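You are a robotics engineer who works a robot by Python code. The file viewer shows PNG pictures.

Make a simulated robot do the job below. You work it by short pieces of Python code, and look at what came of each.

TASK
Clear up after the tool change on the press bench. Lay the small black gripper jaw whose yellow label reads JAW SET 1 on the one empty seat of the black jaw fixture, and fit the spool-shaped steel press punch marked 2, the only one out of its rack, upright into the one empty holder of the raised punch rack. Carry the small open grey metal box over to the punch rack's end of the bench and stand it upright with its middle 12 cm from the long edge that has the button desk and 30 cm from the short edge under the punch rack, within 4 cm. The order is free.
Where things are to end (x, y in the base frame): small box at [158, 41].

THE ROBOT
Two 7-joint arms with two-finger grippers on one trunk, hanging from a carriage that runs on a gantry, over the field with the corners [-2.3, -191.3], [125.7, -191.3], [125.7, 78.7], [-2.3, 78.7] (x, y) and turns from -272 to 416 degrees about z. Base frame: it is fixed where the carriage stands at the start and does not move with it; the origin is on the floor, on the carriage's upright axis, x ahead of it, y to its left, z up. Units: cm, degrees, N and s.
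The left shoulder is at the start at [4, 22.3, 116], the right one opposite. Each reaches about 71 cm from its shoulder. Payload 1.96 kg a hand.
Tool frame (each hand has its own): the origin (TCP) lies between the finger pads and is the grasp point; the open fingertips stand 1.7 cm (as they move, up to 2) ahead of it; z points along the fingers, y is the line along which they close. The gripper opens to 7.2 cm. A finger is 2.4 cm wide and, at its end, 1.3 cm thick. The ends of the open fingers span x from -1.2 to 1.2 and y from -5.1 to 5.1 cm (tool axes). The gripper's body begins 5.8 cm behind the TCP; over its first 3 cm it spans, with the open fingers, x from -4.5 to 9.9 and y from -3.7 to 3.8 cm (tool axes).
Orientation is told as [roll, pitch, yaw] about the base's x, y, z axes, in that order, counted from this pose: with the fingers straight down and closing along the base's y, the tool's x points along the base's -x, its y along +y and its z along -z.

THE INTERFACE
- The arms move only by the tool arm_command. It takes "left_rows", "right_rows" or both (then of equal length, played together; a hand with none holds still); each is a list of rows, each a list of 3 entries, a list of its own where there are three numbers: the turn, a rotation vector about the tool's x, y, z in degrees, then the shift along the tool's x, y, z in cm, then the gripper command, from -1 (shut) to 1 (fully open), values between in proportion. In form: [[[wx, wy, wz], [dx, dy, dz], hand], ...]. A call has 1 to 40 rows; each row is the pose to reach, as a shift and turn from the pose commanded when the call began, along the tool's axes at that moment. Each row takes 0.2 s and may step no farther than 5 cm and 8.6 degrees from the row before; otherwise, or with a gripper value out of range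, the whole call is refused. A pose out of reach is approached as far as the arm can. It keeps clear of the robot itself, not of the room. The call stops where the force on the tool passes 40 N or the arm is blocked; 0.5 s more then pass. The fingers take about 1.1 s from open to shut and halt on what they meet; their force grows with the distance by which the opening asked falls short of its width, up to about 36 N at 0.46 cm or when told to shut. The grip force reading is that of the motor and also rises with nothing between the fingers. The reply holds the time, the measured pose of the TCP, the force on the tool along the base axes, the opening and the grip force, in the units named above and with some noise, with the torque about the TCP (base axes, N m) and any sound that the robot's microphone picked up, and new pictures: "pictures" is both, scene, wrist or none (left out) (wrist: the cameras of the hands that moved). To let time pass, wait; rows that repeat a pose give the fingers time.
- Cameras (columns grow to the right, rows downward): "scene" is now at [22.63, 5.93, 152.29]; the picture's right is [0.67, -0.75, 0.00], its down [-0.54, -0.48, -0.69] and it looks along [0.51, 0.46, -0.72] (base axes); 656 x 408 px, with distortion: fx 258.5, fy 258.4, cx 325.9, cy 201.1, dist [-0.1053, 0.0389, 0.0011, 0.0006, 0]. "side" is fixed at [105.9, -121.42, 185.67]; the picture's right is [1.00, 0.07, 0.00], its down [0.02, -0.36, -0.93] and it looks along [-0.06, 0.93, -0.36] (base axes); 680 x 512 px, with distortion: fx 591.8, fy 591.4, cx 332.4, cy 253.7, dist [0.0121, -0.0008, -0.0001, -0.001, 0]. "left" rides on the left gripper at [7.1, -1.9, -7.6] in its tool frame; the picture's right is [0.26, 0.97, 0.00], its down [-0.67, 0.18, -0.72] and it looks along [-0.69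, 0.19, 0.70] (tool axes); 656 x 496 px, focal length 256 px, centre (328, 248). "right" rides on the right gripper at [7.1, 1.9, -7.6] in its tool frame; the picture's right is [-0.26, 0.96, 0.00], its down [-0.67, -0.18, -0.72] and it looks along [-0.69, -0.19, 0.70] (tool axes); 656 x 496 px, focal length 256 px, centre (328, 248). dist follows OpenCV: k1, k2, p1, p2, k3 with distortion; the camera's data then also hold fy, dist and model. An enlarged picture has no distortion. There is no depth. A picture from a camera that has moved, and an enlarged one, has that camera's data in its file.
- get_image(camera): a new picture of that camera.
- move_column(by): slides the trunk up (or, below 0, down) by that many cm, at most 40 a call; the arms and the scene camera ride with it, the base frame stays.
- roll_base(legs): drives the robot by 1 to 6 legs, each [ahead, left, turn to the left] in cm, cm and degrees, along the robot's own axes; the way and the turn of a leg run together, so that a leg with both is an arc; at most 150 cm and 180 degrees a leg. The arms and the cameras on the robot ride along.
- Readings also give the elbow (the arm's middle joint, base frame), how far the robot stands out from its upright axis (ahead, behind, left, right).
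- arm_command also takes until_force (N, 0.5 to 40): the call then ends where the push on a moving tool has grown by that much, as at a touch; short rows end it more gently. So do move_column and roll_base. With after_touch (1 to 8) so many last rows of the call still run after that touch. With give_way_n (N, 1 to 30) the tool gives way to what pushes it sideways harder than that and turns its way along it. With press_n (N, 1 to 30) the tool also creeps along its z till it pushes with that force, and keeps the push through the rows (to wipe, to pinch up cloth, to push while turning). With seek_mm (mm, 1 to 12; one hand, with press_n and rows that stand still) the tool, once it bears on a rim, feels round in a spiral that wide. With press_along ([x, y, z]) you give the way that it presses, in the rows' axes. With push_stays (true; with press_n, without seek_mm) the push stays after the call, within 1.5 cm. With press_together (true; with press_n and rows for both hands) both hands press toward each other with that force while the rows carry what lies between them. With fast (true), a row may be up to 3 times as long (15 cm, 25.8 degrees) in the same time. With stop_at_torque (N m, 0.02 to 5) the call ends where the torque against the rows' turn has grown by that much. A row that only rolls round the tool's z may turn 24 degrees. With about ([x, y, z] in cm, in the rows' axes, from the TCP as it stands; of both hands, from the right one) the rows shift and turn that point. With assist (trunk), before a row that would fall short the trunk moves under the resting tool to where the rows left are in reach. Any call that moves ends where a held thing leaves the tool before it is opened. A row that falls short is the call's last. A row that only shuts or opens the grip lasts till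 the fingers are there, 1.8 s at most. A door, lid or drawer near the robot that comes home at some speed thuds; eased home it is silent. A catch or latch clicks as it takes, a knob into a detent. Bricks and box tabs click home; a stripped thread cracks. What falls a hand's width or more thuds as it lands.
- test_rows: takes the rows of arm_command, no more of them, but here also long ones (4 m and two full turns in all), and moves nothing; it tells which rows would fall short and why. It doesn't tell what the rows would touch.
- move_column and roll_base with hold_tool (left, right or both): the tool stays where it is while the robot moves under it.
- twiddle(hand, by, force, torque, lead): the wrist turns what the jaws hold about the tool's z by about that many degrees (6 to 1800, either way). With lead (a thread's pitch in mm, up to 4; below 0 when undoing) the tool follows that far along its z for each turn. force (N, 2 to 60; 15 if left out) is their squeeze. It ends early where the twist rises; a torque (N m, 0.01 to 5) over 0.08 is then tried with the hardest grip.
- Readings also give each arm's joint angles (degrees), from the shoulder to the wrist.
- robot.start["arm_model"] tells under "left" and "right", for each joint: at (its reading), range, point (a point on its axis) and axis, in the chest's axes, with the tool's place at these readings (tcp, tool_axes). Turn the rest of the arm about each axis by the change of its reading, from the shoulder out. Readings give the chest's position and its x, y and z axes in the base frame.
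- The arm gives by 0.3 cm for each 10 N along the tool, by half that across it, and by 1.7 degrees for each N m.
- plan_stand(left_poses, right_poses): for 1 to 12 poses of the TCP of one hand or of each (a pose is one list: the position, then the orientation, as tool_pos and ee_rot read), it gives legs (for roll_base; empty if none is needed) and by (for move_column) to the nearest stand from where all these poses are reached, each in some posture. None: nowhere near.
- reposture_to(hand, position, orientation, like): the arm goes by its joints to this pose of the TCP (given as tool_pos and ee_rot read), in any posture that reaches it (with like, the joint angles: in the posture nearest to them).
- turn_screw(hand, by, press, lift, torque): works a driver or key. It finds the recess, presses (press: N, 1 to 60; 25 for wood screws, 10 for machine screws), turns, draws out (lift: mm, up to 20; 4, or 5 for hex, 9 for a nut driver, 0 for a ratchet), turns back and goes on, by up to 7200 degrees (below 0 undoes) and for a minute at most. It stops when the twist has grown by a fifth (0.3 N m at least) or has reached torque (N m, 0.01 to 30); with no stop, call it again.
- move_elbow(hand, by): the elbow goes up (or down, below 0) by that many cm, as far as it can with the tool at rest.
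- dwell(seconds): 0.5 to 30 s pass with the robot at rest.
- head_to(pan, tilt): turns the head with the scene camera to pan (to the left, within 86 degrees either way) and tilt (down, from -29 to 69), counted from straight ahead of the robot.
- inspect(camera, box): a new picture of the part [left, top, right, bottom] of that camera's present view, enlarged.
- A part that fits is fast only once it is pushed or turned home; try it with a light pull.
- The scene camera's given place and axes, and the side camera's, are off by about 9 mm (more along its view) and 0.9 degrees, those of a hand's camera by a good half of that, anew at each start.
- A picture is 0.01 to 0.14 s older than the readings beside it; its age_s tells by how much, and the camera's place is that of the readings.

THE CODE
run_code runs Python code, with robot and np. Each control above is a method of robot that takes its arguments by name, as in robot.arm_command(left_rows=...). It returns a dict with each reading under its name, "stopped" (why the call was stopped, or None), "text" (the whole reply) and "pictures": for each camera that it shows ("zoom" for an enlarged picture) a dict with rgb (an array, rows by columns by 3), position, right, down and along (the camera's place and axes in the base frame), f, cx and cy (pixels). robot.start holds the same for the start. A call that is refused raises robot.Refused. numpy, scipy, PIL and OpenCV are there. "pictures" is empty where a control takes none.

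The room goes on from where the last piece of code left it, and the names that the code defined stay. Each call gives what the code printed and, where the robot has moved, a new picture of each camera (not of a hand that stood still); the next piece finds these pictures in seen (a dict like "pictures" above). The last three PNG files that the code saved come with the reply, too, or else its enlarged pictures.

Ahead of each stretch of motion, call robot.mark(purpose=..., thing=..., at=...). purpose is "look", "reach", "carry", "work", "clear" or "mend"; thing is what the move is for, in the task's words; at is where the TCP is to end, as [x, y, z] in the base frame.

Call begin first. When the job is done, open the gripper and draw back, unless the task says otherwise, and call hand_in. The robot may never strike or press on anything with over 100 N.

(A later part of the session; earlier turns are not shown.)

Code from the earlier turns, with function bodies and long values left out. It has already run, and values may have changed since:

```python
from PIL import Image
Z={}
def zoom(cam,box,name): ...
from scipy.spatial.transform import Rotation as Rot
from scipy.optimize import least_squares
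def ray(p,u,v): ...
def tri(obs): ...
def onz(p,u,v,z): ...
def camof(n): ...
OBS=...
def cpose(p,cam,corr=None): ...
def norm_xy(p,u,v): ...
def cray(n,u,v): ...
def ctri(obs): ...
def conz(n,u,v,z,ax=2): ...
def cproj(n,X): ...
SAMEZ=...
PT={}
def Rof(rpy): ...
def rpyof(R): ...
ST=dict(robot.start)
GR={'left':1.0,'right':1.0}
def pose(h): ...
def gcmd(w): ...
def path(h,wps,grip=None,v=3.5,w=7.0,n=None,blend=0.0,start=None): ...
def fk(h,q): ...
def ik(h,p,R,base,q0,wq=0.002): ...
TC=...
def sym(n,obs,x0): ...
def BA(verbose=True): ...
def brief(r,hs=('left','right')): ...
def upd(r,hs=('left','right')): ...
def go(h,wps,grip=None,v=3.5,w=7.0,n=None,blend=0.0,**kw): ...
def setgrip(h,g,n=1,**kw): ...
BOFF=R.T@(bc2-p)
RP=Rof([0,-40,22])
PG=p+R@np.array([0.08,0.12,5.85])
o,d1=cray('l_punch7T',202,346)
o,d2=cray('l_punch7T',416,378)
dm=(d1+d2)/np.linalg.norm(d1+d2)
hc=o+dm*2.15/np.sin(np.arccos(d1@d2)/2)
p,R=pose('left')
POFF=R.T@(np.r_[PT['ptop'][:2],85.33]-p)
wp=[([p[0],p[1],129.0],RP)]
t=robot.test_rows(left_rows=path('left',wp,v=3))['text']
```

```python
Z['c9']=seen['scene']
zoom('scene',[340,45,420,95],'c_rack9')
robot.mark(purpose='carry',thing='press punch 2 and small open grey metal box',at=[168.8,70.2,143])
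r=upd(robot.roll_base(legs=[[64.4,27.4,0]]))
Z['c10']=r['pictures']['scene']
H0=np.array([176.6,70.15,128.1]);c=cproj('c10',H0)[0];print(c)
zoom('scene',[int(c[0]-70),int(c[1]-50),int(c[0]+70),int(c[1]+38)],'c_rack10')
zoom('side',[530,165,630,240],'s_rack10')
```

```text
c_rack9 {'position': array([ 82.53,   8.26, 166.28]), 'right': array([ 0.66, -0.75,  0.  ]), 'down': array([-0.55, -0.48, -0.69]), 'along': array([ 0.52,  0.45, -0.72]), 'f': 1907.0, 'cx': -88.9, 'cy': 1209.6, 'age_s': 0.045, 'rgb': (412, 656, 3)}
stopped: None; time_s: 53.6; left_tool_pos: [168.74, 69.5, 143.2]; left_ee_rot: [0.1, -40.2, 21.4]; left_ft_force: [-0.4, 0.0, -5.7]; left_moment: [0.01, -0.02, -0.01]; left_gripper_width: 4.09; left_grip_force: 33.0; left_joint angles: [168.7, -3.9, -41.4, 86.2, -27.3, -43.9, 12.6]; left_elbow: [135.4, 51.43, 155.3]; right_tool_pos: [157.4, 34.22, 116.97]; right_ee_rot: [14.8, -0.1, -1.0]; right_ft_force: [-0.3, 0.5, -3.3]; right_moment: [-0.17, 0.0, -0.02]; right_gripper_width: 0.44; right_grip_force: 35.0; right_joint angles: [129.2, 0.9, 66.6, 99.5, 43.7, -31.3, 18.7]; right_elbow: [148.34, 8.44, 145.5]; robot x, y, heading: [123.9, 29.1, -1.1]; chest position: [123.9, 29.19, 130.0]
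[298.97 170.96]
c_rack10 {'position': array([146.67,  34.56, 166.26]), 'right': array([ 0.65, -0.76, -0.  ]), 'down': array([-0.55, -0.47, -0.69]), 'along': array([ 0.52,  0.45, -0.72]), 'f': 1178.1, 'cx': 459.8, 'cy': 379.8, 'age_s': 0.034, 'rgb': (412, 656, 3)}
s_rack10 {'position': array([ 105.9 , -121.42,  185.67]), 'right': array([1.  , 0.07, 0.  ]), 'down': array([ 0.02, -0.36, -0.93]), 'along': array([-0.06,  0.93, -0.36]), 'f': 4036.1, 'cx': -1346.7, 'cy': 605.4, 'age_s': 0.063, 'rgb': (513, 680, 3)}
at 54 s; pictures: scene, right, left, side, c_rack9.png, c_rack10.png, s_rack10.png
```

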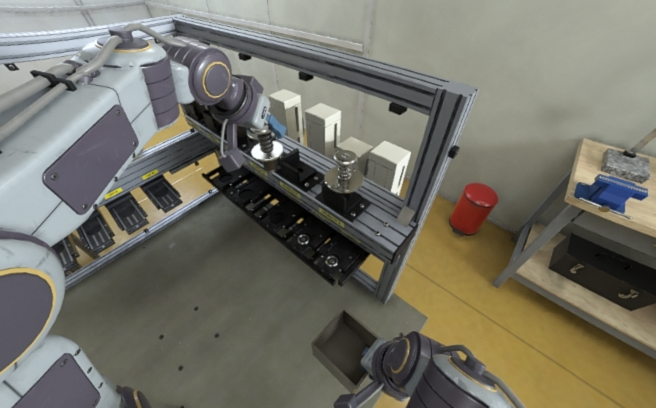

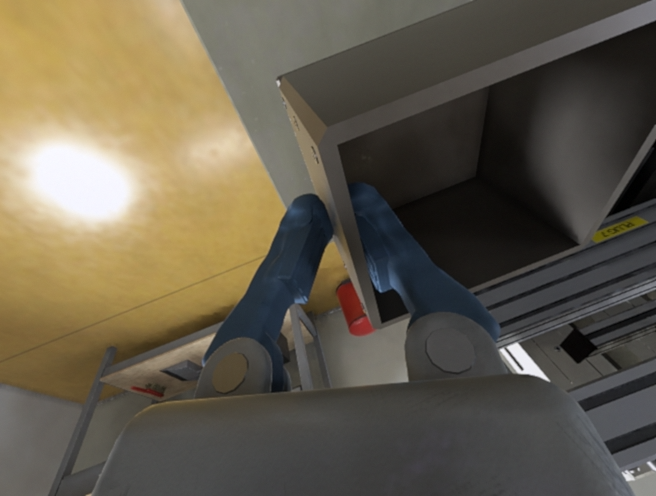

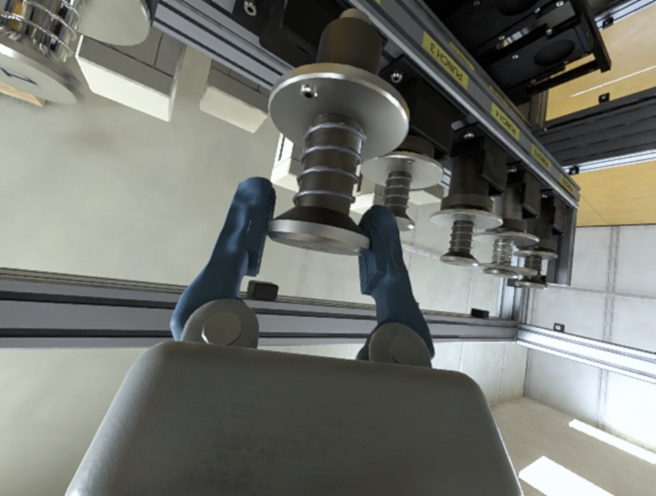

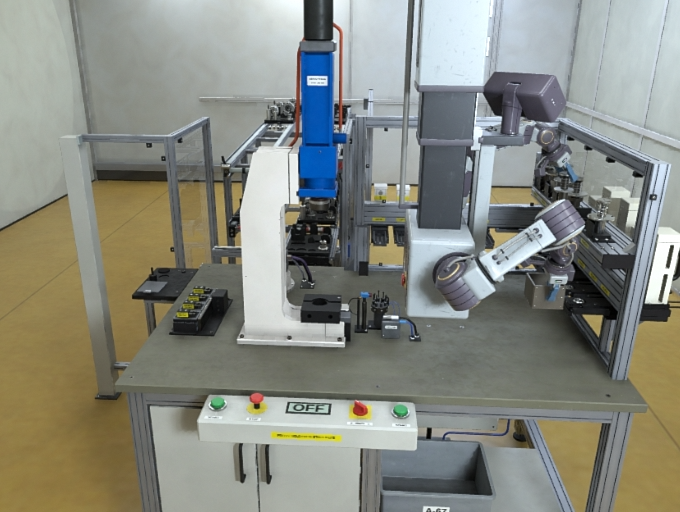

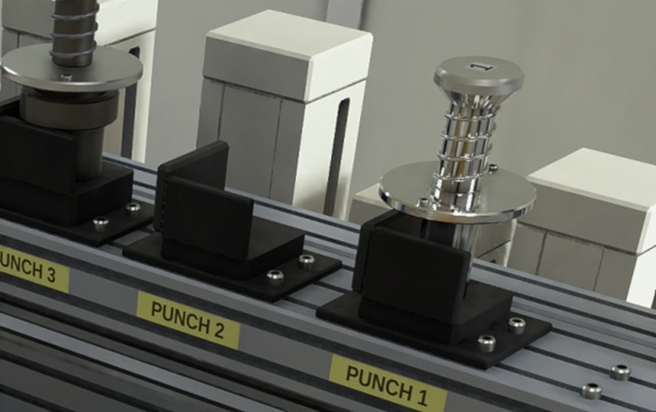

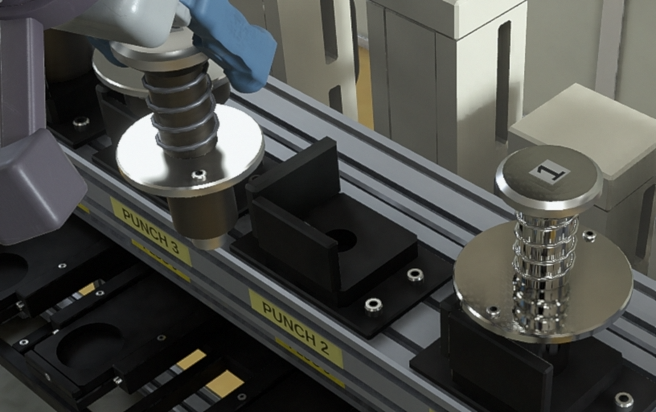

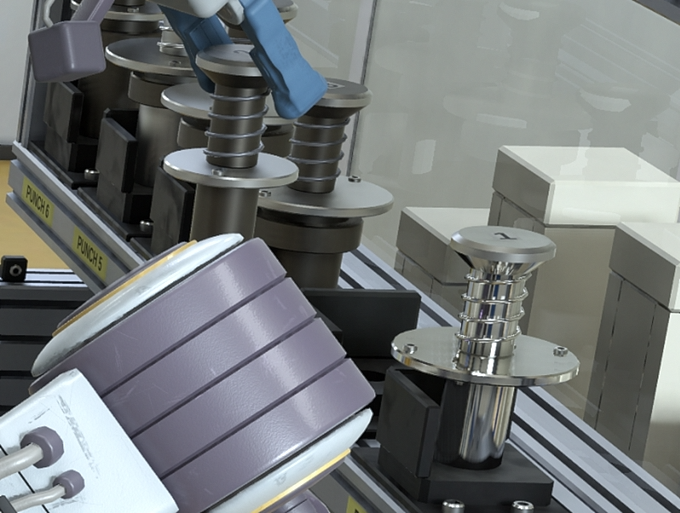

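```python
print('corner',conz('s_corner',557,435,PT['t3'][2]))
BT=np.array([157.8,41,92.04])-Rof([15.2,0.3,0])@BOFF
wp=[([BT[0],BT[1],91.4],[15.2,0.3,0])]
t=robot.test_rows(right_rows=path('right',wp+[([BT[0],BT[1],89.3],None)]))['text'];print(t)
if t.startswith('every'):
    robot.mark(purpose='carry',thing='small open grey metal box',at=BT.round(1).tolist())
    r=go('right',wp,v=3)
    if not r['stopped']:
        r=go('right',[([BT[0],BT[1],89.3],[15.2,0.3,0])],n=10,until_force=4,pictures='wrist')
zoom('side',[480,320,620,425],'s_box10')
```

```text
corner [187.43  29.13  85.32]
every row is in reach
stopped: None; time_s: 56.5; right_tool_pos: [157.89, 35.57, 91.17]; right_ee_rot: [15.1, 0.4, 0.0]; right_ft_force: [-0.2, -0.9, -3.4]; right_moment: [-0.17, -0.04, 0.03]; right_gripper_width: 0.44; right_grip_force: 34.4; right_joint angles: [91.6, -14.8, 42.5, 76.9, 27.8, -9.9, 7.6]; right_elbow: [152.32, 14.75, 128.37]; robot x, y, heading: [123.93, 29.11, -1.1]; chest position: [123.94, 29.21, 130.0]
stopped: stopped in row 9 (right hand): the force on the tool changed by as much as was asked; the commanded pose now lies on the row's line, as far along as the tool got; time_s: 58.8; right_tool_pos: [157.79, 35.69, 90.07]; right_ee_rot: [15.1, 0.3, -0.1]; right_ft_force: [-0.8, -0.4, -2.8]; right_moment: [-0.13, -0.04, 0.0]; right_gripper_width: 0.44; right_grip_force: 34.0; right_joint angles: [89.2, -15.8, 41.2, 74.3, 27.0, -9.8, 6.9]; right_elbow: [152.18, 15.09, 127.42]; robot x, y, heading: [123.93, 29.11, -1.1]; chest position: [123.94, 29.21, 130.0]
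  >> stopped in row 9 (right hand): the force on the tool changed by as much as was asked; the commanded pose now lies on the row's line, as far along as the tool got
s_box10 {'position': array([ 105.9 , -121.42,  185.67]), 'right': array([1.  , 0.07, 0.  ]), 'down': array([ 0.02, -0.36, -0.93]), 'along': array([-0.06,  0.93, -0.36]), 'f': 2880.9, 'cx': -717.9, 'cy': -321.4, 'age_s': 0.073, 'rgb': (513, 680, 3)}
at 59 s; pictures: scene, right, side, s_box10.png
```

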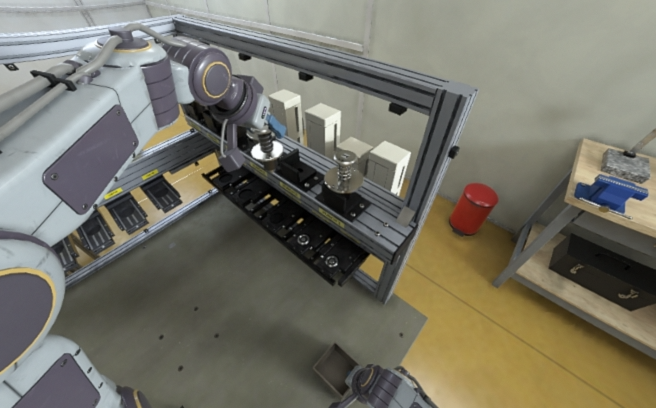

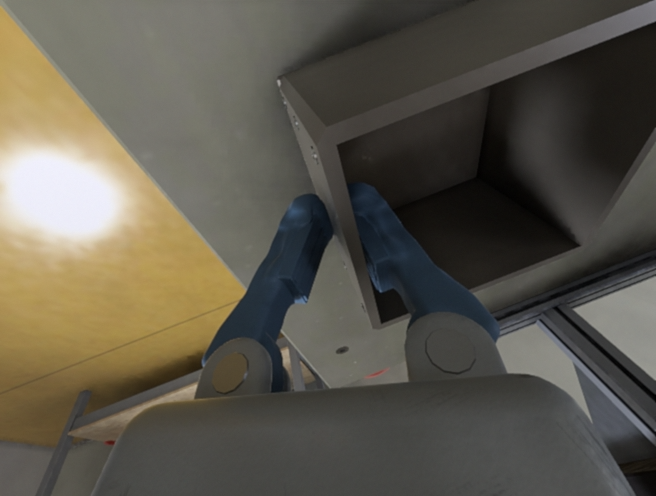

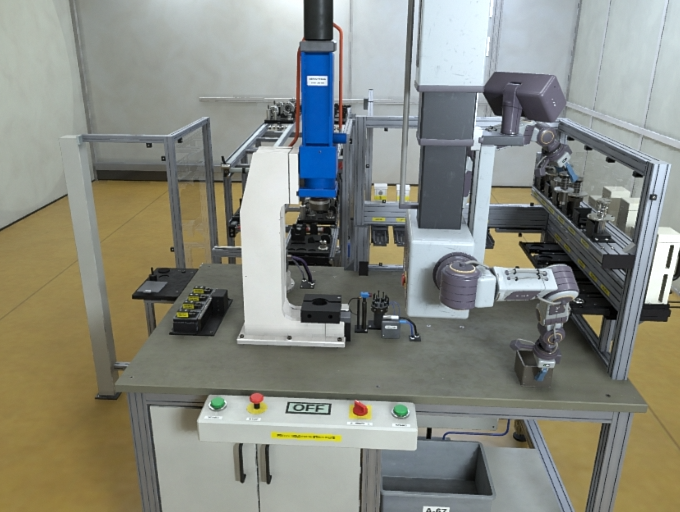

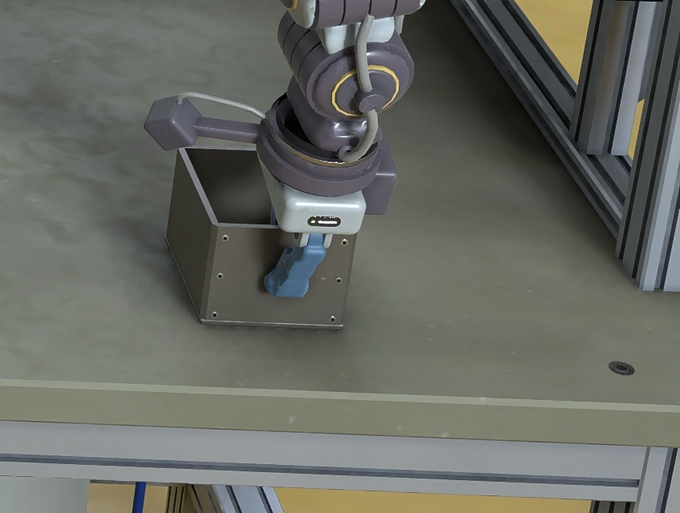

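```python
robot.mark(purpose='clear',thing='small open grey metal box',at=[157.3,34,103])
setgrip('right',gcmd(4.0))
p,R=pose('right')
r=go('right',[(p+[0,0,6],None),([157.3,34,103],None)],v=3,blend=1.5)
zoom('scene',[245,125,335,195],'c_rack11')
zoom('side',[545,165,615,235],'s_rack11')
zoom('left',[180,0,510,280],'l_punch11')
def boost(n,g=0.5,out=None):
    a=Z[n]['rgb'].astype(float)/255;im=Image.fromarray((a**g*255).astype(np.uint8));im=im.resize((im.width*2,im.height*2),Image.LANCZOS);im.save((out or n)+'.png');return im
boost('c_rack11');boost('s_rack11')
```

```text
stopped: None; time_s: 59.7; right_tool_pos: [157.75, 35.66, 90.05]; right_ee_rot: [15.2, 0.5, -0.1]; right_ft_force: [0.6, -0.8, 0.3]; right_mean force: [-0.26, -0.14, -0.58]; right_moment: [-0.03, 0.02, 0.01]; right_gripper_width: 4.01; right_grip_force: 0.0; right_joint angles: [89.2, -15.7, 41.2, 74.5, 27.0, -9.7, 7.0]; right_elbow: [152.26, 15.17, 127.44]; robot x, y, heading: [123.93, 29.11, -1.1]; chest position: [123.95, 29.21, 130.01]
stopped: None; time_s: 61.7; right_tool_pos: [157.29, 34.05, 102.91]; right_ee_rot: [15.4, 0.1, -0.1]; right_ft_force: [0.5, 1.2, 0.1]; right_moment: [-0.02, -0.01, 0.01]; right_gripper_width: 4.01; right_grip_force: 0.0; right_joint angles: [112.1, -5.5, 52.7, 97.4, 33.0, -13.7, 15.0]; right_elbow: [152.22, 10.83, 137.98]; robot x, y, heading: [123.93, 29.11, -1.1]; chest position: [123.95, 29.21, 130.0]
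c_rack11 {'position': array([146.71,  34.58, 166.27]), 'right': array([ 0.65, -0.76,  0.  ]), 'down': array([-0.55, -0.47, -0.69]), 'along': array([ 0.52,  0.45, -0.72]), 'f': 1484.8, 'cx': 538.7, 'cy': 446.6, 'age_s': 0.043, 'rgb': (412, 656, 3)}
s_rack11 {'position': array([ 105.9 , -121.42,  185.67]), 'right': array([1.  , 0.07, 0.  ]), 'down': array([ 0.02, -0.36, -0.93]), 'along': array([-0.06,  0.93, -0.36]), 'f': 4340.9, 'cx': -1474.4, 'cy': 650.2, 'age_s': 0.071, 'rgb': (513, 680, 3)}
l_punch11 {'position': array([160.08,  64.13, 144.47]), 'right': array([-0.54,  0.83, -0.17]), 'down': array([-0.02,  0.19,  0.98]), 'along': array([ 0.84,  0.53, -0.09]), 'f': 452.7, 'cx': 297.9, 'cy': 439.3, 'age_s': 0.025, 'rgb': (496, 656, 3)}
at 62 s; pictures: scene, right, side, l_punch11.png, c_rack11.png, s_rack11.png
```

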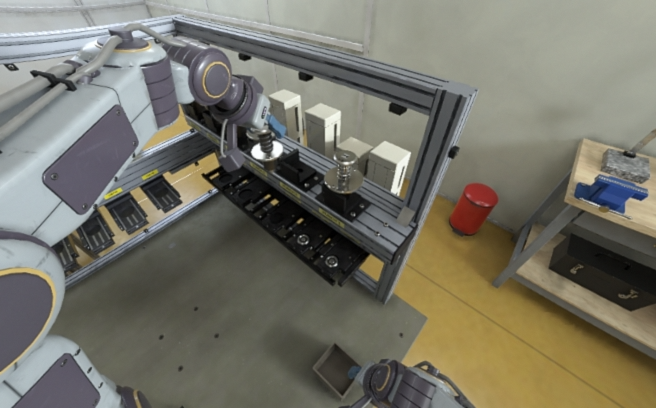

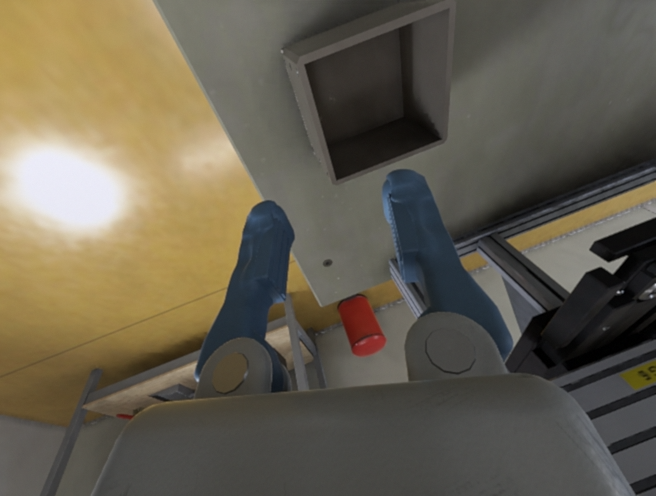

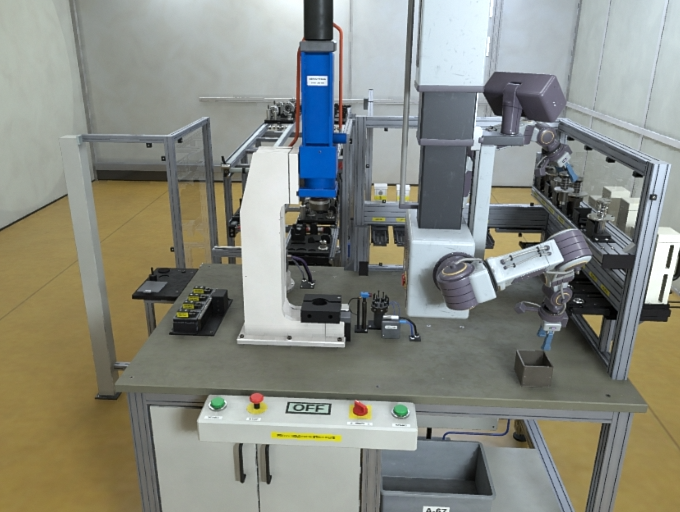

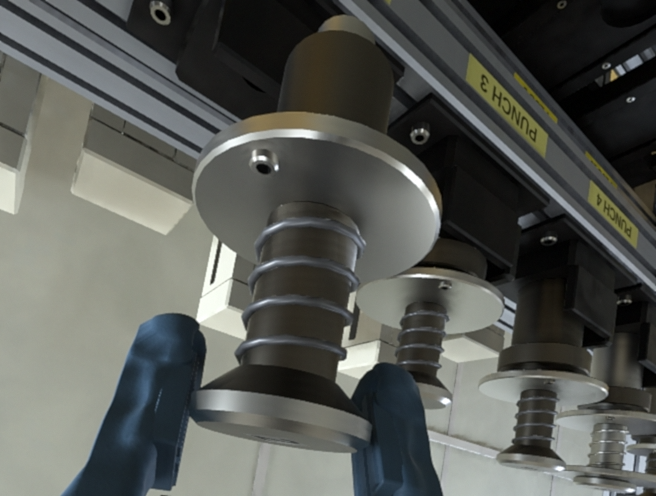

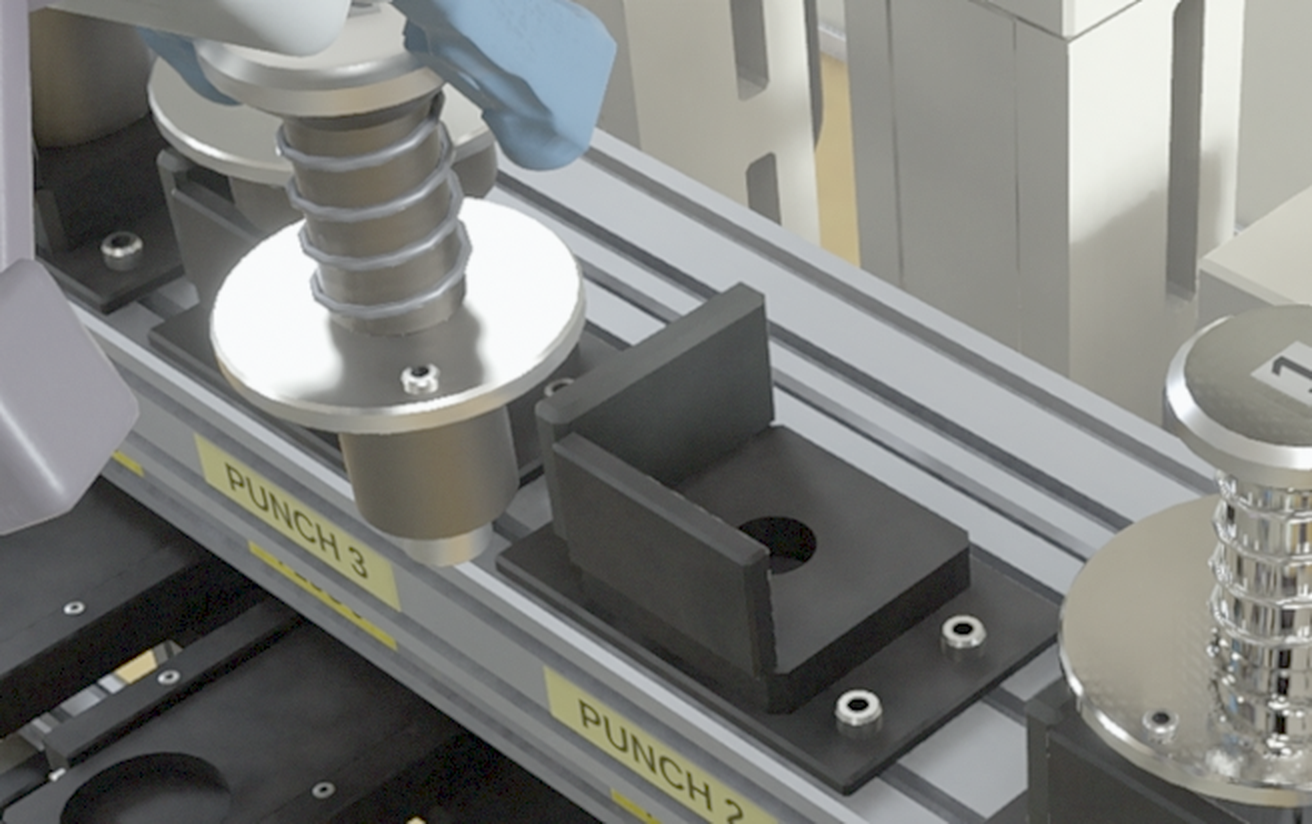

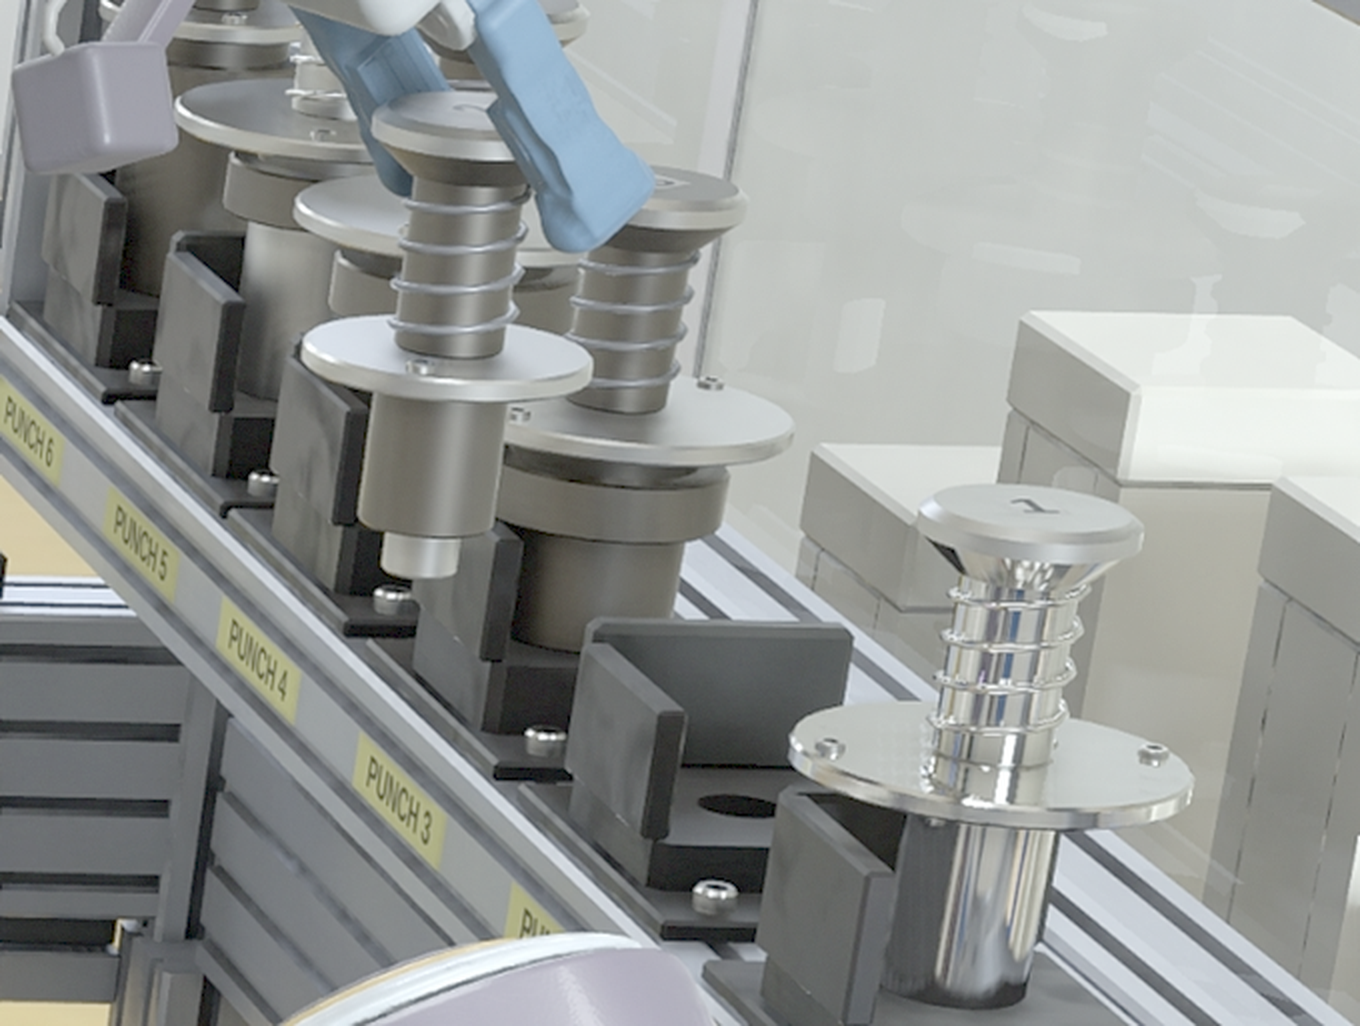

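```python
Z['r11']=seen['right'];Z['c11']=seen['scene']
OBS['hs2a']+=[('c_rack11',429,352),('s_rack11',357.5,444),('l_punch11',160,15),('c_rack9',275,275)]
OBS['hs2b']=[('c_rack11',481.5,314),('c_rack9',306,259),('c_rack5',342,276)]
OBS['hs1a']+=[('c_rack9',487,340)];OBS['hs1b']+=[('c_rack9',517,322),('c_rack10',624,399)]
OBS['p1top']+=[('c_rack10',549,172),('c_rack9',479,67)]
OBS['lab2']+=[('c_rack10',296,329),('c_rack9',188,320)]
OBS['pscr2']=[('c_rack11',210,187),('s_rack11',209.5,182),('l_punch11',264,167)]
OBS['t3']+=[('r11',327,262.5),('c11',401,335)]
SAMEZ[-1].append('hs2b')
BA(['pscr2','t3','lab2','hs2a','hs2b','hs1a','hs1b','p1top','w2a','w2b'])
def circ(obs,c0,r0,fixr=False):
    th=np.linspace(0,2*np.pi,1441)
    def f(x):
        C=x[:3]+(r0 if fixr else x[3])*np.c_[np.cos(th),np.sin(th),0*th];out=[]
        for n,pts in obs:
            poly=cproj(n,C);cen=poly.mean(0)
            for q in pts:
                dd=np.linalg.norm(poly-q,axis=1);k=dd.argmin()%1440;t=poly[k+1]-poly[k];t/=np.linalg.norm(t);nn=np.array([t[1],-t[0]]);nn*=np.sign(nn@(poly[k]-cen));out.append(nn@(q-poly[k]))
        return np.r_[out,(x[3]-r0)*.01]
    s=least_squares(f,np.r_[c0,r0],diff_step=1e-5);return s.x,s.fun.round(1)
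h2=lambda L:np.array(L,float)/2
HOLE,res=circ([('c_rack11',h2([(740,526),(755,518),(775,516),(797,521),(811,531),(817,545),(811,560),(797,569),(780,573)])),('s_rack11',h2([(698,803),(712,795),(735,793.5),(760,795.5),(715,811),(740,816),(765,817)]))],[176.6,70.15,128.1],.9);print('hole',HOLE,res)
p,R=pose('left');print('pin by grip',p+R@POFF)
PIN,res=circ([('c_rack11',h2([(410,556),(425,564),(445,567),(467,561),(483,551),(491,537)])),('s_rack11',h2([(381,564),(457,569),(419,578),(398,574),(442,577)]))],p+R@POFF,.79,True);print('pin',PIN,res)
FL,res=circ([('c_rack11',h2([(212,325),(230,277),(270,240),(500,205),(560,235),(583,290),(560,345),(490,393),(400,414),(300,408),(240,378)])),('s_rack11',h2([(302,345),(330,324),(380,315),(530,328),(580,350),(592,364),(560,385),(480,390),(400,384),(330,366)]))],PIN[:3]+[0,0,5],2.98,True);print('flange',FL,res)
print('TCP',p, 'screw shift', PT['pscr2']-PT['pscr'])
```

```text
scene [-0.47  0.26 -1.05  0.31 -0.64 -0.69] [0.12 0.13 0.11 0.07 0.08 0.06]
side [-0.19 -0.2  -0.53  0.33  0.21 -0.16] [0.32 0.3  0.11 0.09 0.09 0.03]
left [ 0.39  0.32 -0.57 -0.28  0.22 -0.19] [0.02 0.09 0.07 0.05 0.04 0.05]
right [-0.3   0.54  0.49 -0.23  0.21 -0.18] [0.03 0.13 0.14 0.11 0.1  0.11]
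t3 [177.88  32.69  85.38] [0.12 0.13 0.12] [0.22 1.04 0.94 0.46]
lab2 [173.32  70.19 124.5 ] [0.11 0.12 0.1 ] [0.41 0.58 0.27 0.99 0.74 0.18]
hs2a [175.14  66.1  127.5 ] [0.12 0.13 0.11] [ 0.18  1.51  0.29  0.82  1.12 41.17  0.75]
hs1a [175.04  52.99 127.49] [0.13 0.14 0.11] [0.63 0.12 0.25 0.2 ]
hs1b [178.06  52.99 127.5 ] [0.12 0.12 0.11] [0.4  0.09 0.3  0.09 0.09]
p1top [176.94  57.25 138.69] [0.13 0.15 0.11] [0.19 0.43 0.21 0.49]
w2a [174.05  67.42 131.19] [0.15 0.23 0.12] [0.39 0.7 ]
w2b [179.78  73.38 131.55] [0.16 0.25 0.13] [0.06 0.11]
hs2b [178.06  66.05 127.5 ] [0.16 0.14 0.11] [0.1  0.26 0.33]
pscr2 [167.47  67.44 138.84] [0.11 0.09 0.1 ] [0.3  0.75 0.81]
pads [ 0.75  2.38 -2.26  0.76  2.86 -2.62  0.69  2.81  0.68]
hole [176.8   70.16 128.19   0.91] [ 0.3  0.7  0.2 -0.5 -0.8 -0.1  0.7  0.5 -0.  -0.7 -0.9 -0.1  0.9 -0.3 -0.   0.3  0. ]
pin by grip [168.6   69.62 133.48]
pin [168.75  69.45 133.72   0.79] [ 0.   0.3  0.9  0.2 -0.2 -0.9 -0.5  1.4  0.2 -0.2 -0.2  0. ]
flange [168.68  69.42 138.66   2.98] [ 0.6  0.4  1.1  2.2  2.1 -0.5  0.1  1.1  0.7  1.3  0.8  1.   0.5  2.3  3.1  1.1  0.8  1.6  1.8  2.6  2.1  0. ]
TCP [168.74  69.57 143.1 ] screw shift [64.49 26.04 48.29]
at 62 s; pictures: none, as the robot has not moved
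```

```python
OBS['hs2a'].remove(('l_punch11',160,15));OBS['hs2b'].append(('l_punch11',160,15))
BA(['pscr2','t3','lab2','hs2a','hs2b','hs1a','hs1b','p1top','w2a','w2b'])
HO=[('c_rack11',h2([(740,526),(755,518),(775,516),(797,521),(811,531),(817,545),(811,560),(797,569),(780,573)])),('s_rack11',h2([(698,803),(712,795),(735,793.5),(760,795.5),(715,811),(740,816),(765,817)]))]
HOLE,res=circ(HO,[176.6,70.15,128.1],.9);print('hole',HOLE,res)
PIN,res=circ([('c_rack11',h2([(410,556),(425,564),(445,567),(467,561),(483,551),(491,537)])),('s_rack11',h2([(381,564),(457,569),(419,578),(398,574),(442,577)]))],p+R@POFF,.79,True);print('pin',PIN,res)
FL,res=circ([('c_rack11',h2([(212,325),(230,277),(270,240),(500,205),(560,235),(583,290),(560,345),(490,393),(400,414),(300,408),(240,378)])),('s_rack11',h2([(302,345),(330,324),(380,315),(530,328),(580,350),(592,364),(560,385),(480,390),(400,384),(330,366)]))],PIN[:3]+[0,0,5],3.0,True);print('flange',FL,res)
print('screw minus axis at pickup',PT['pscr'][:2]-PT['ptop'][:2],'now minus pin',PT['pscr2'][:2]-PIN[:2],'minus flange',PT['pscr2'][:2]-FL[:2])
POFF=R.T@(PIN[:3]-p);print(POFF, ST['left_ee_rot'])
RP2=Rof([0,-39.2,21.5])
T=HOLE[:3]-RP2@POFF;print('TCP with pin at hole mouth',T)
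wp=[([T[0],T[1],142.8],RP2),(T+[0,0,0.7],None)]
print(robot.test_rows(left_rows=path('left',wp+[(T-[0,0,1.3],None)]))['text'])
rows=path('left',wp,v=2,blend=1.0)
print(np.array([p+R@np.array(x[1])+R@Rot.from_rotvec(np.radians(x[0])).as_matrix()@POFF for x in rows]))
```

```text
scene [-0.58  0.31 -0.89  0.3  -0.58 -0.73] [0.11 0.12 0.11 0.07 0.07 0.06]
side [ 0.01 -0.14 -0.35  0.32  0.14 -0.16] [0.32 0.3  0.1  0.09 0.08 0.03]
left [ 0.38  0.26 -0.53 -0.3   0.23 -0.23] [0.02 0.08 0.06 0.05 0.04 0.05]
right [-0.3   0.48  0.55 -0.24  0.22 -0.17] [0.03 0.13 0.14 0.11 0.1  0.11]
t3 [177.8   32.73  85.33] [0.12 0.13 0.11] [0.36 1.05 0.98 0.35]
lab2 [173.22  70.19 124.41] [0.11 0.11 0.1 ] [0.38 0.38 0.34 1.23 0.4  0.17]
hs2a [174.96  66.09 127.38] [0.11 0.12 0.1 ] [0.5  0.29 0.05 0.51 0.08 0.41]
hs1a [174.96  53.05 127.38] [0.12 0.13 0.1 ] [0.46 0.   0.25 0.15]
hs1b [177.99  53.05 127.39] [0.11 0.11 0.1 ] [0.49 0.22 0.34 0.1  0.3 ]
p1top [176.86  57.3  138.57] [0.13 0.13 0.1 ] [0.25 0.33 0.11 0.4 ]
w2a [173.95  67.45 131.08] [0.14 0.22 0.12] [0.34 0.61]
w2b [179.67  73.4  131.44] [0.16 0.24 0.12] [0.12 0.21]
hs2b [178.12  66.17 127.38] [0.11 0.07 0.1 ] [0.61 0.53 0.23 0.36]
pscr2 [167.41  67.43 138.79] [0.11 0.09 0.1 ] [0.22 0.37 0.28]
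pads [ 0.76  2.38 -2.19  0.76  2.85 -2.53  0.69  2.81  0.76]
hole [176.76  70.21 128.07   0.92] [-0.   0.6  0.2 -0.3 -0.6 -0.   0.6  0.3 -0.3 -0.  -0.8 -0.1  0.7 -0.2 -0.1 -0.   0. ]
pin [168.69  69.49 133.62   0.79] [-0.5 -0.   0.7  0.1 -0.1 -0.5  0.2  0.6  0.4  0.1 -0.2  0. ]
flange [168.65  69.48 138.53   3.  ] [-0.5 -0.5  0.4  1.9  1.7 -1.  -0.3  0.6  0.3  0.7 -0.1  1.4  0.7  2.4  2.9  0.4 -0.7  1.   1.6  2.4  2.1  0. ]
screw minus axis at pickup [-1.17 -2.08] now minus pin [-1.29 -2.06] minus flange [-1.24 -2.05]
[ 6.18 -0.09  7.2 ] [0.2, -40.2, 21.4]
TCP with pin at hole mouth [176.95  70.38 137.55]
every row is in reach
[[168.99  69.51 133.61]
 [169.88  69.59 133.57]
 [171.37  69.73 133.52]
 [173.16  69.89 133.45]
 [174.94  70.05 133.37]
 [176.35  70.17 132.95]
 [176.74  70.21 131.5 ]
 [176.76  70.21 129.99]
 [176.76  70.22 129.07]
 [176.76  70.21 128.77]]
at 62 s; pictures: scene, side
```

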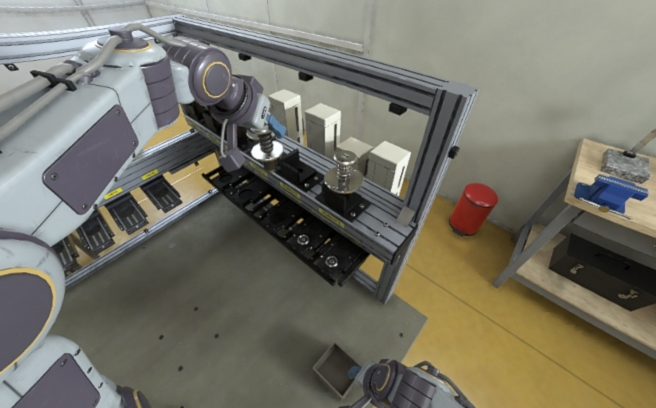

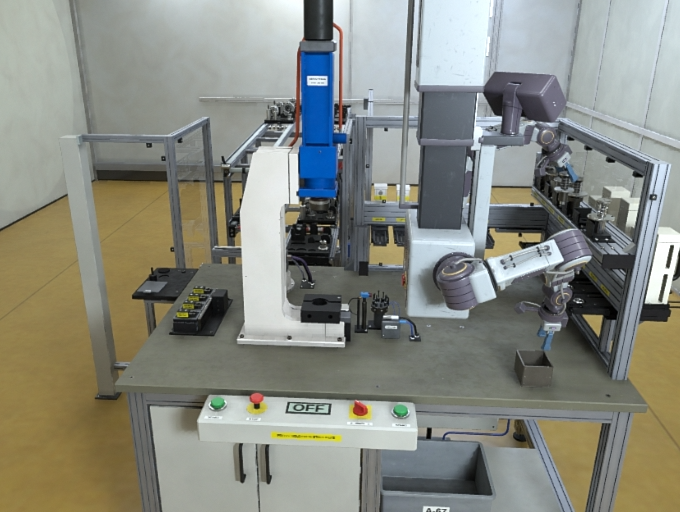

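```python
robot.mark(purpose='carry',thing='press punch 2',at=(T-[0,0,1.1]).round(1).tolist())
r=go('left',wp,v=1.6,blend=0.9,pictures='wrist')
zoom('scene',[262,115,352,195],'c_rack12')
zoom('side',[560,180,620,230],'s_rack12')
zoom('left',[180,0,510,280],'l_punch12')
from PIL import ImageDraw
def overlay(n,circles,g=0.5):
    im=boost(n,g);dr=ImageDraw.Draw(im);th=np.linspace(0,2*np.pi,37)
    for c,rad,col in circles:
        for u,v in cproj(n,np.array(c[:3])+rad*np.c_[np.cos(th),np.sin(th),0*th])*2: dr.ellipse([u-1,v-1,u+1,v+1],fill=col)
    im.save(n+'.png')
p,R=pose('left');pin=p+R@POFF;print(pin)
for n in ['c_rack12','s_rack12']: overlay(n,[(HOLE,.92,'red')])
```

```text
stopped: None; time_s: 65.0; left_tool_pos: [177.06, 70.38, 138.27]; left_ee_rot: [-0.1, -39.2, 21.4]; left_ft_force: [0.0, -0.8, -5.2]; left_moment: [0.0, -0.01, 0.04]; left_gripper_width: 4.09; left_grip_force: 32.8; left_joint angles: [152.0, 3.8, -35.3, 69.6, -22.9, -42.2, 15.9]; left_elbow: [142.4, 54.46, 151.78]; robot x, y, heading: [123.93, 29.11, -1.1]; chest position: [123.95, 29.21, 130.01]
c_rack12 {'position': array([146.71,  34.59, 166.27]), 'right': array([ 0.65, -0.76,  0.  ]), 'down': array([-0.55, -0.47, -0.69]), 'along': array([ 0.52,  0.45, -0.72]), 'f': 1302.5, 'cx': 425.4, 'cy': 442.2, 'age_s': 0.045, 'rgb': (412, 656, 3)}
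s_rack12 {'position': array([ 105.9 , -121.42,  185.67]), 'right': array([1.  , 0.07, 0.  ]), 'down': array([ 0.02, -0.36, -0.93]), 'along': array([-0.06,  0.93, -0.36]), 'f': 6077.3, 'cx': -2302.3, 'cy': 756.2, 'age_s': 0.107, 'rgb': (513, 680, 3)}
l_punch12 {'position': array([168.27,  64.84, 139.77]), 'right': array([-0.54,  0.83, -0.17]), 'down': array([-0.  ,  0.19,  0.98]), 'along': array([ 0.84,  0.53, -0.1 ]), 'f': 452.7, 'cx': 297.9, 'cy': 439.3, 'age_s': 0.027, 'rgb': (496, 656, 3)}
[176.87  70.2  128.79]
at 65 s; pictures: scene, left, side, l_punch12.png, c_rack12.png, s_rack12.png
```

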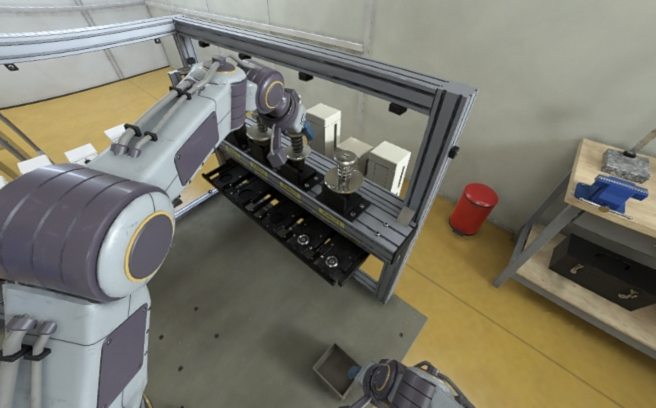

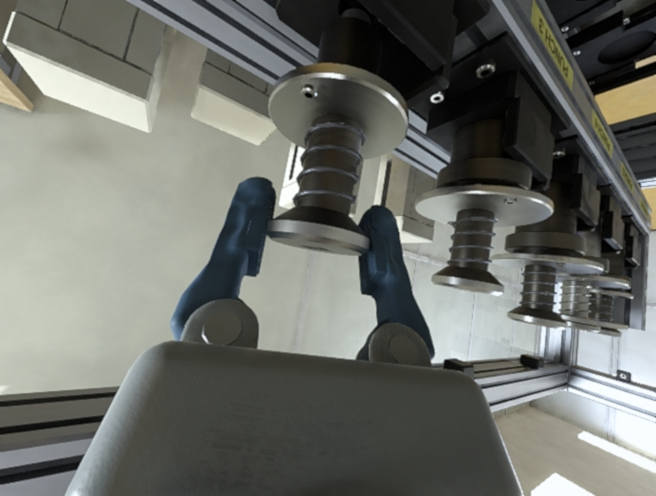

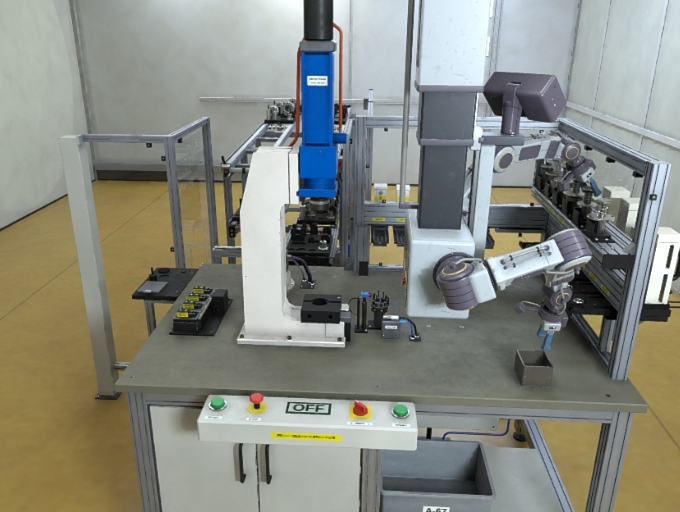

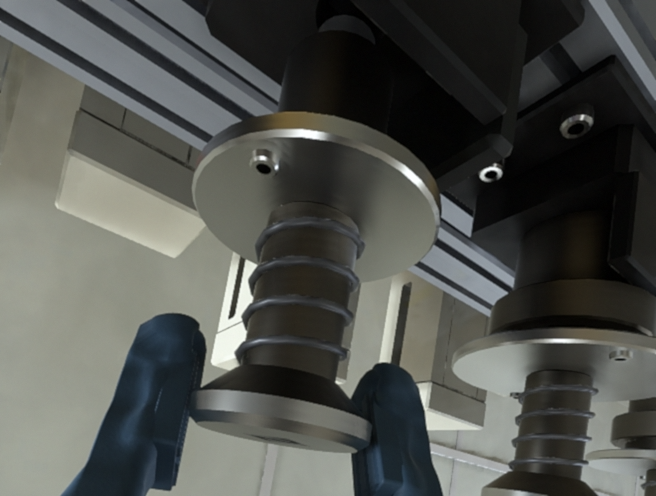

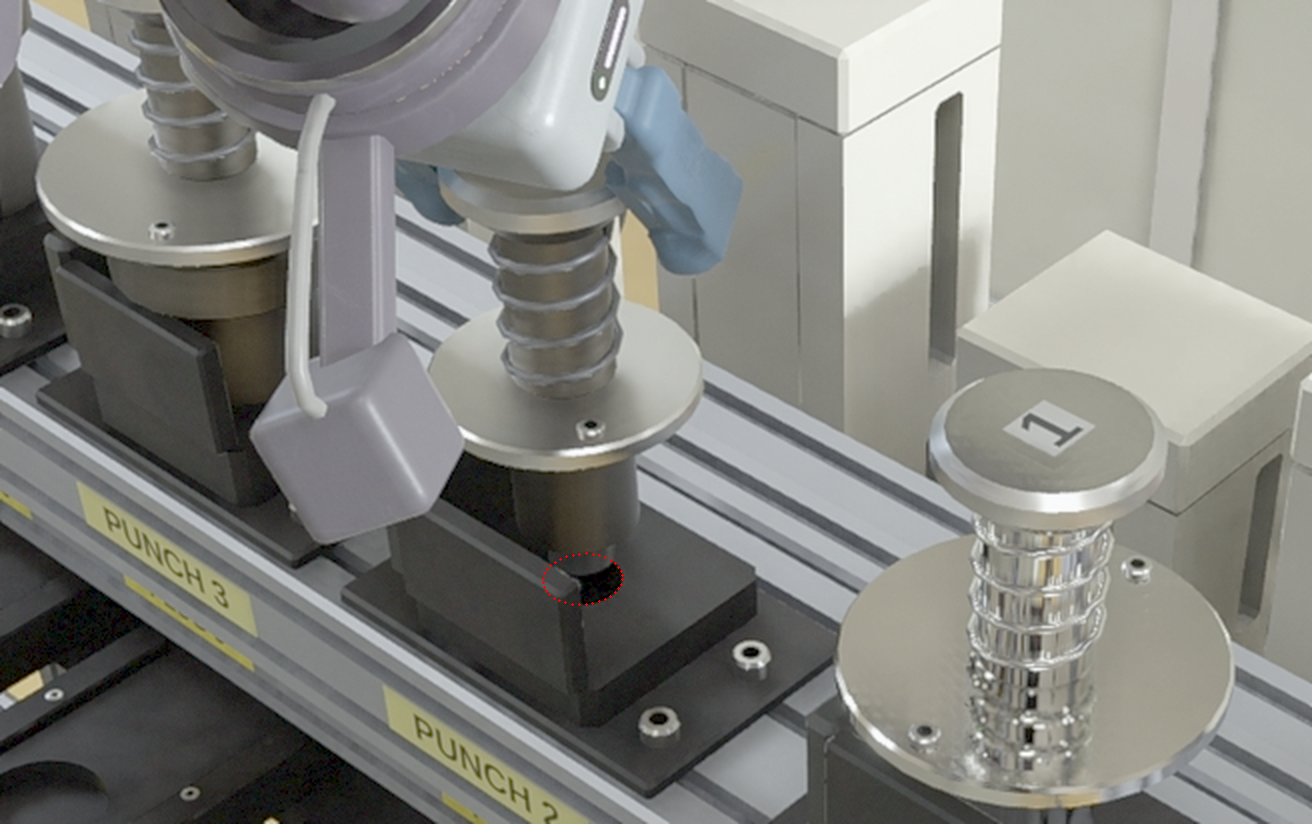

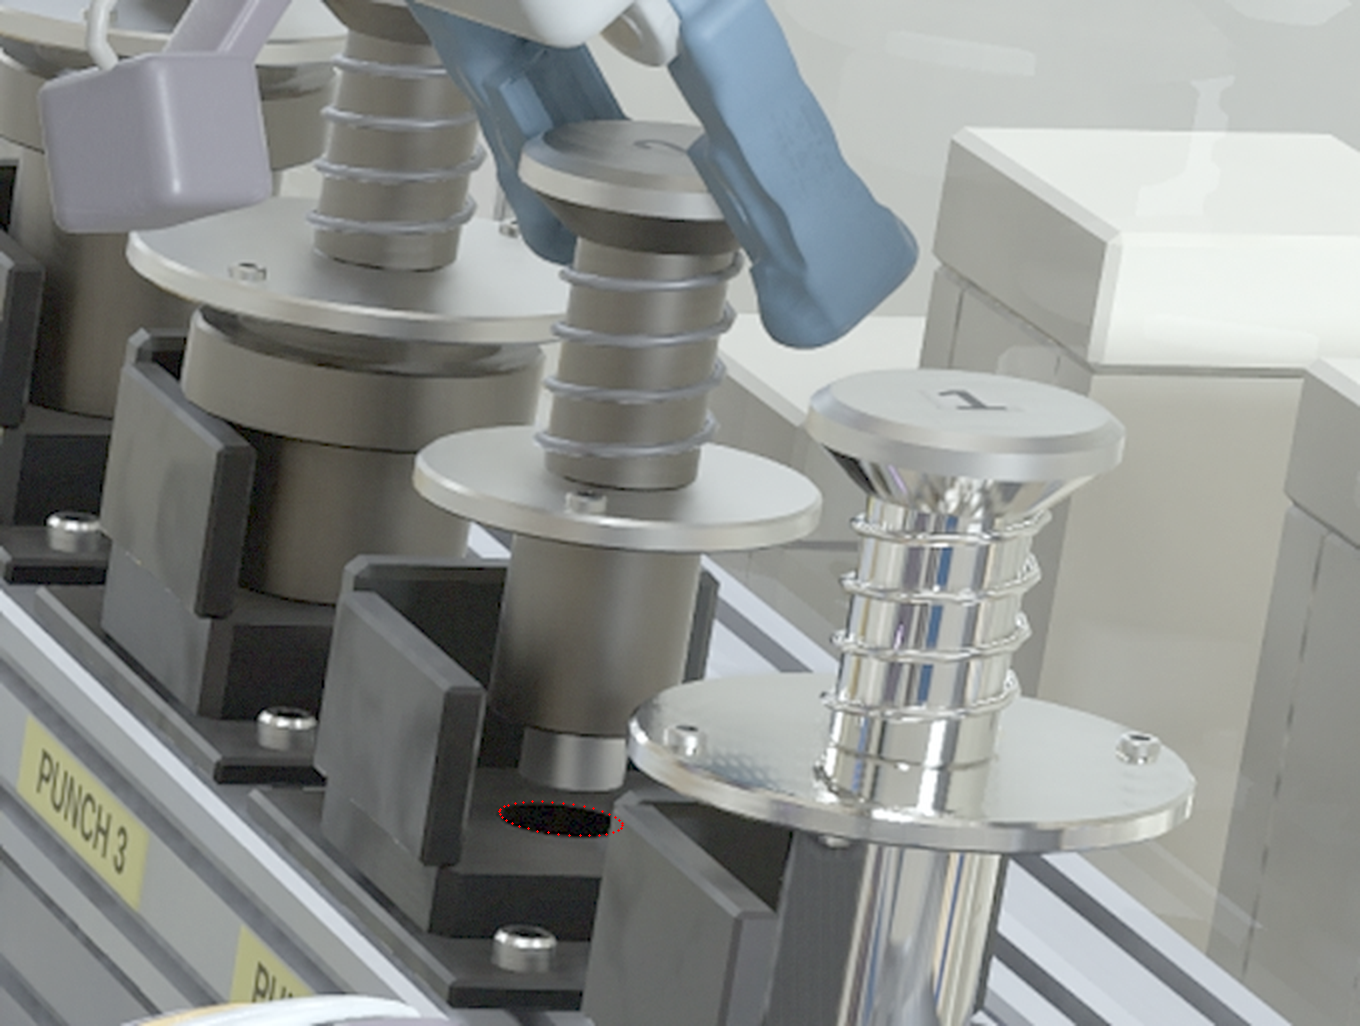

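```python
PIN,res=circ([('c_rack12',h2([(614,553),(607,566),(595,573),(582,575),(568,573),(548,552)])),('s_rack12',h2([(519,771),(623,781),(575,790),(545,785),(600,789)]))],pin,.79,True);print('pin',PIN,res)
sc,e=ctri([('c_rack12',295.5,213),('s_rack12',293,249)]);print('screw',sc,e,'->pin',sc+[1.24,2.06,-5.17])
print('offset',PIN[:3]-HOLE[:3])
for n in ['c_rack12','s_rack12']: overlay(n,[(HOLE,.92,'red'),(np.r_[HOLE[:2],PIN[2]],.79,'lime')])
a=Image.open('c_rack12.png').crop((500,500,680,630)).resize((720,520),Image.LANCZOS);b=Image.open('s_rack12.png').crop((470,720,670,865)).resize((720,520),Image.LANCZOS)
im=Image.new('RGB',(1440,520));im.paste(a,(0,0));im.paste(b,(720,0));im.save('cmp.png')
import os
for n in ['c_rack12','s_rack12']: os.remove(n+'.png')
```

```text
pin [176.82  70.26 128.78   0.79] [-0.7 -0.1  0.3  0.2 -0.3 -0.5 -0.5 -0.3  0.3  0.2 -0.4  0. ]
screw [175.64  68.24 133.95] [0.02 0.02] ->pin [176.88  70.3  128.78]
offset [0.06 0.05 0.71]
at 65 s; pictures: cmp.png
```

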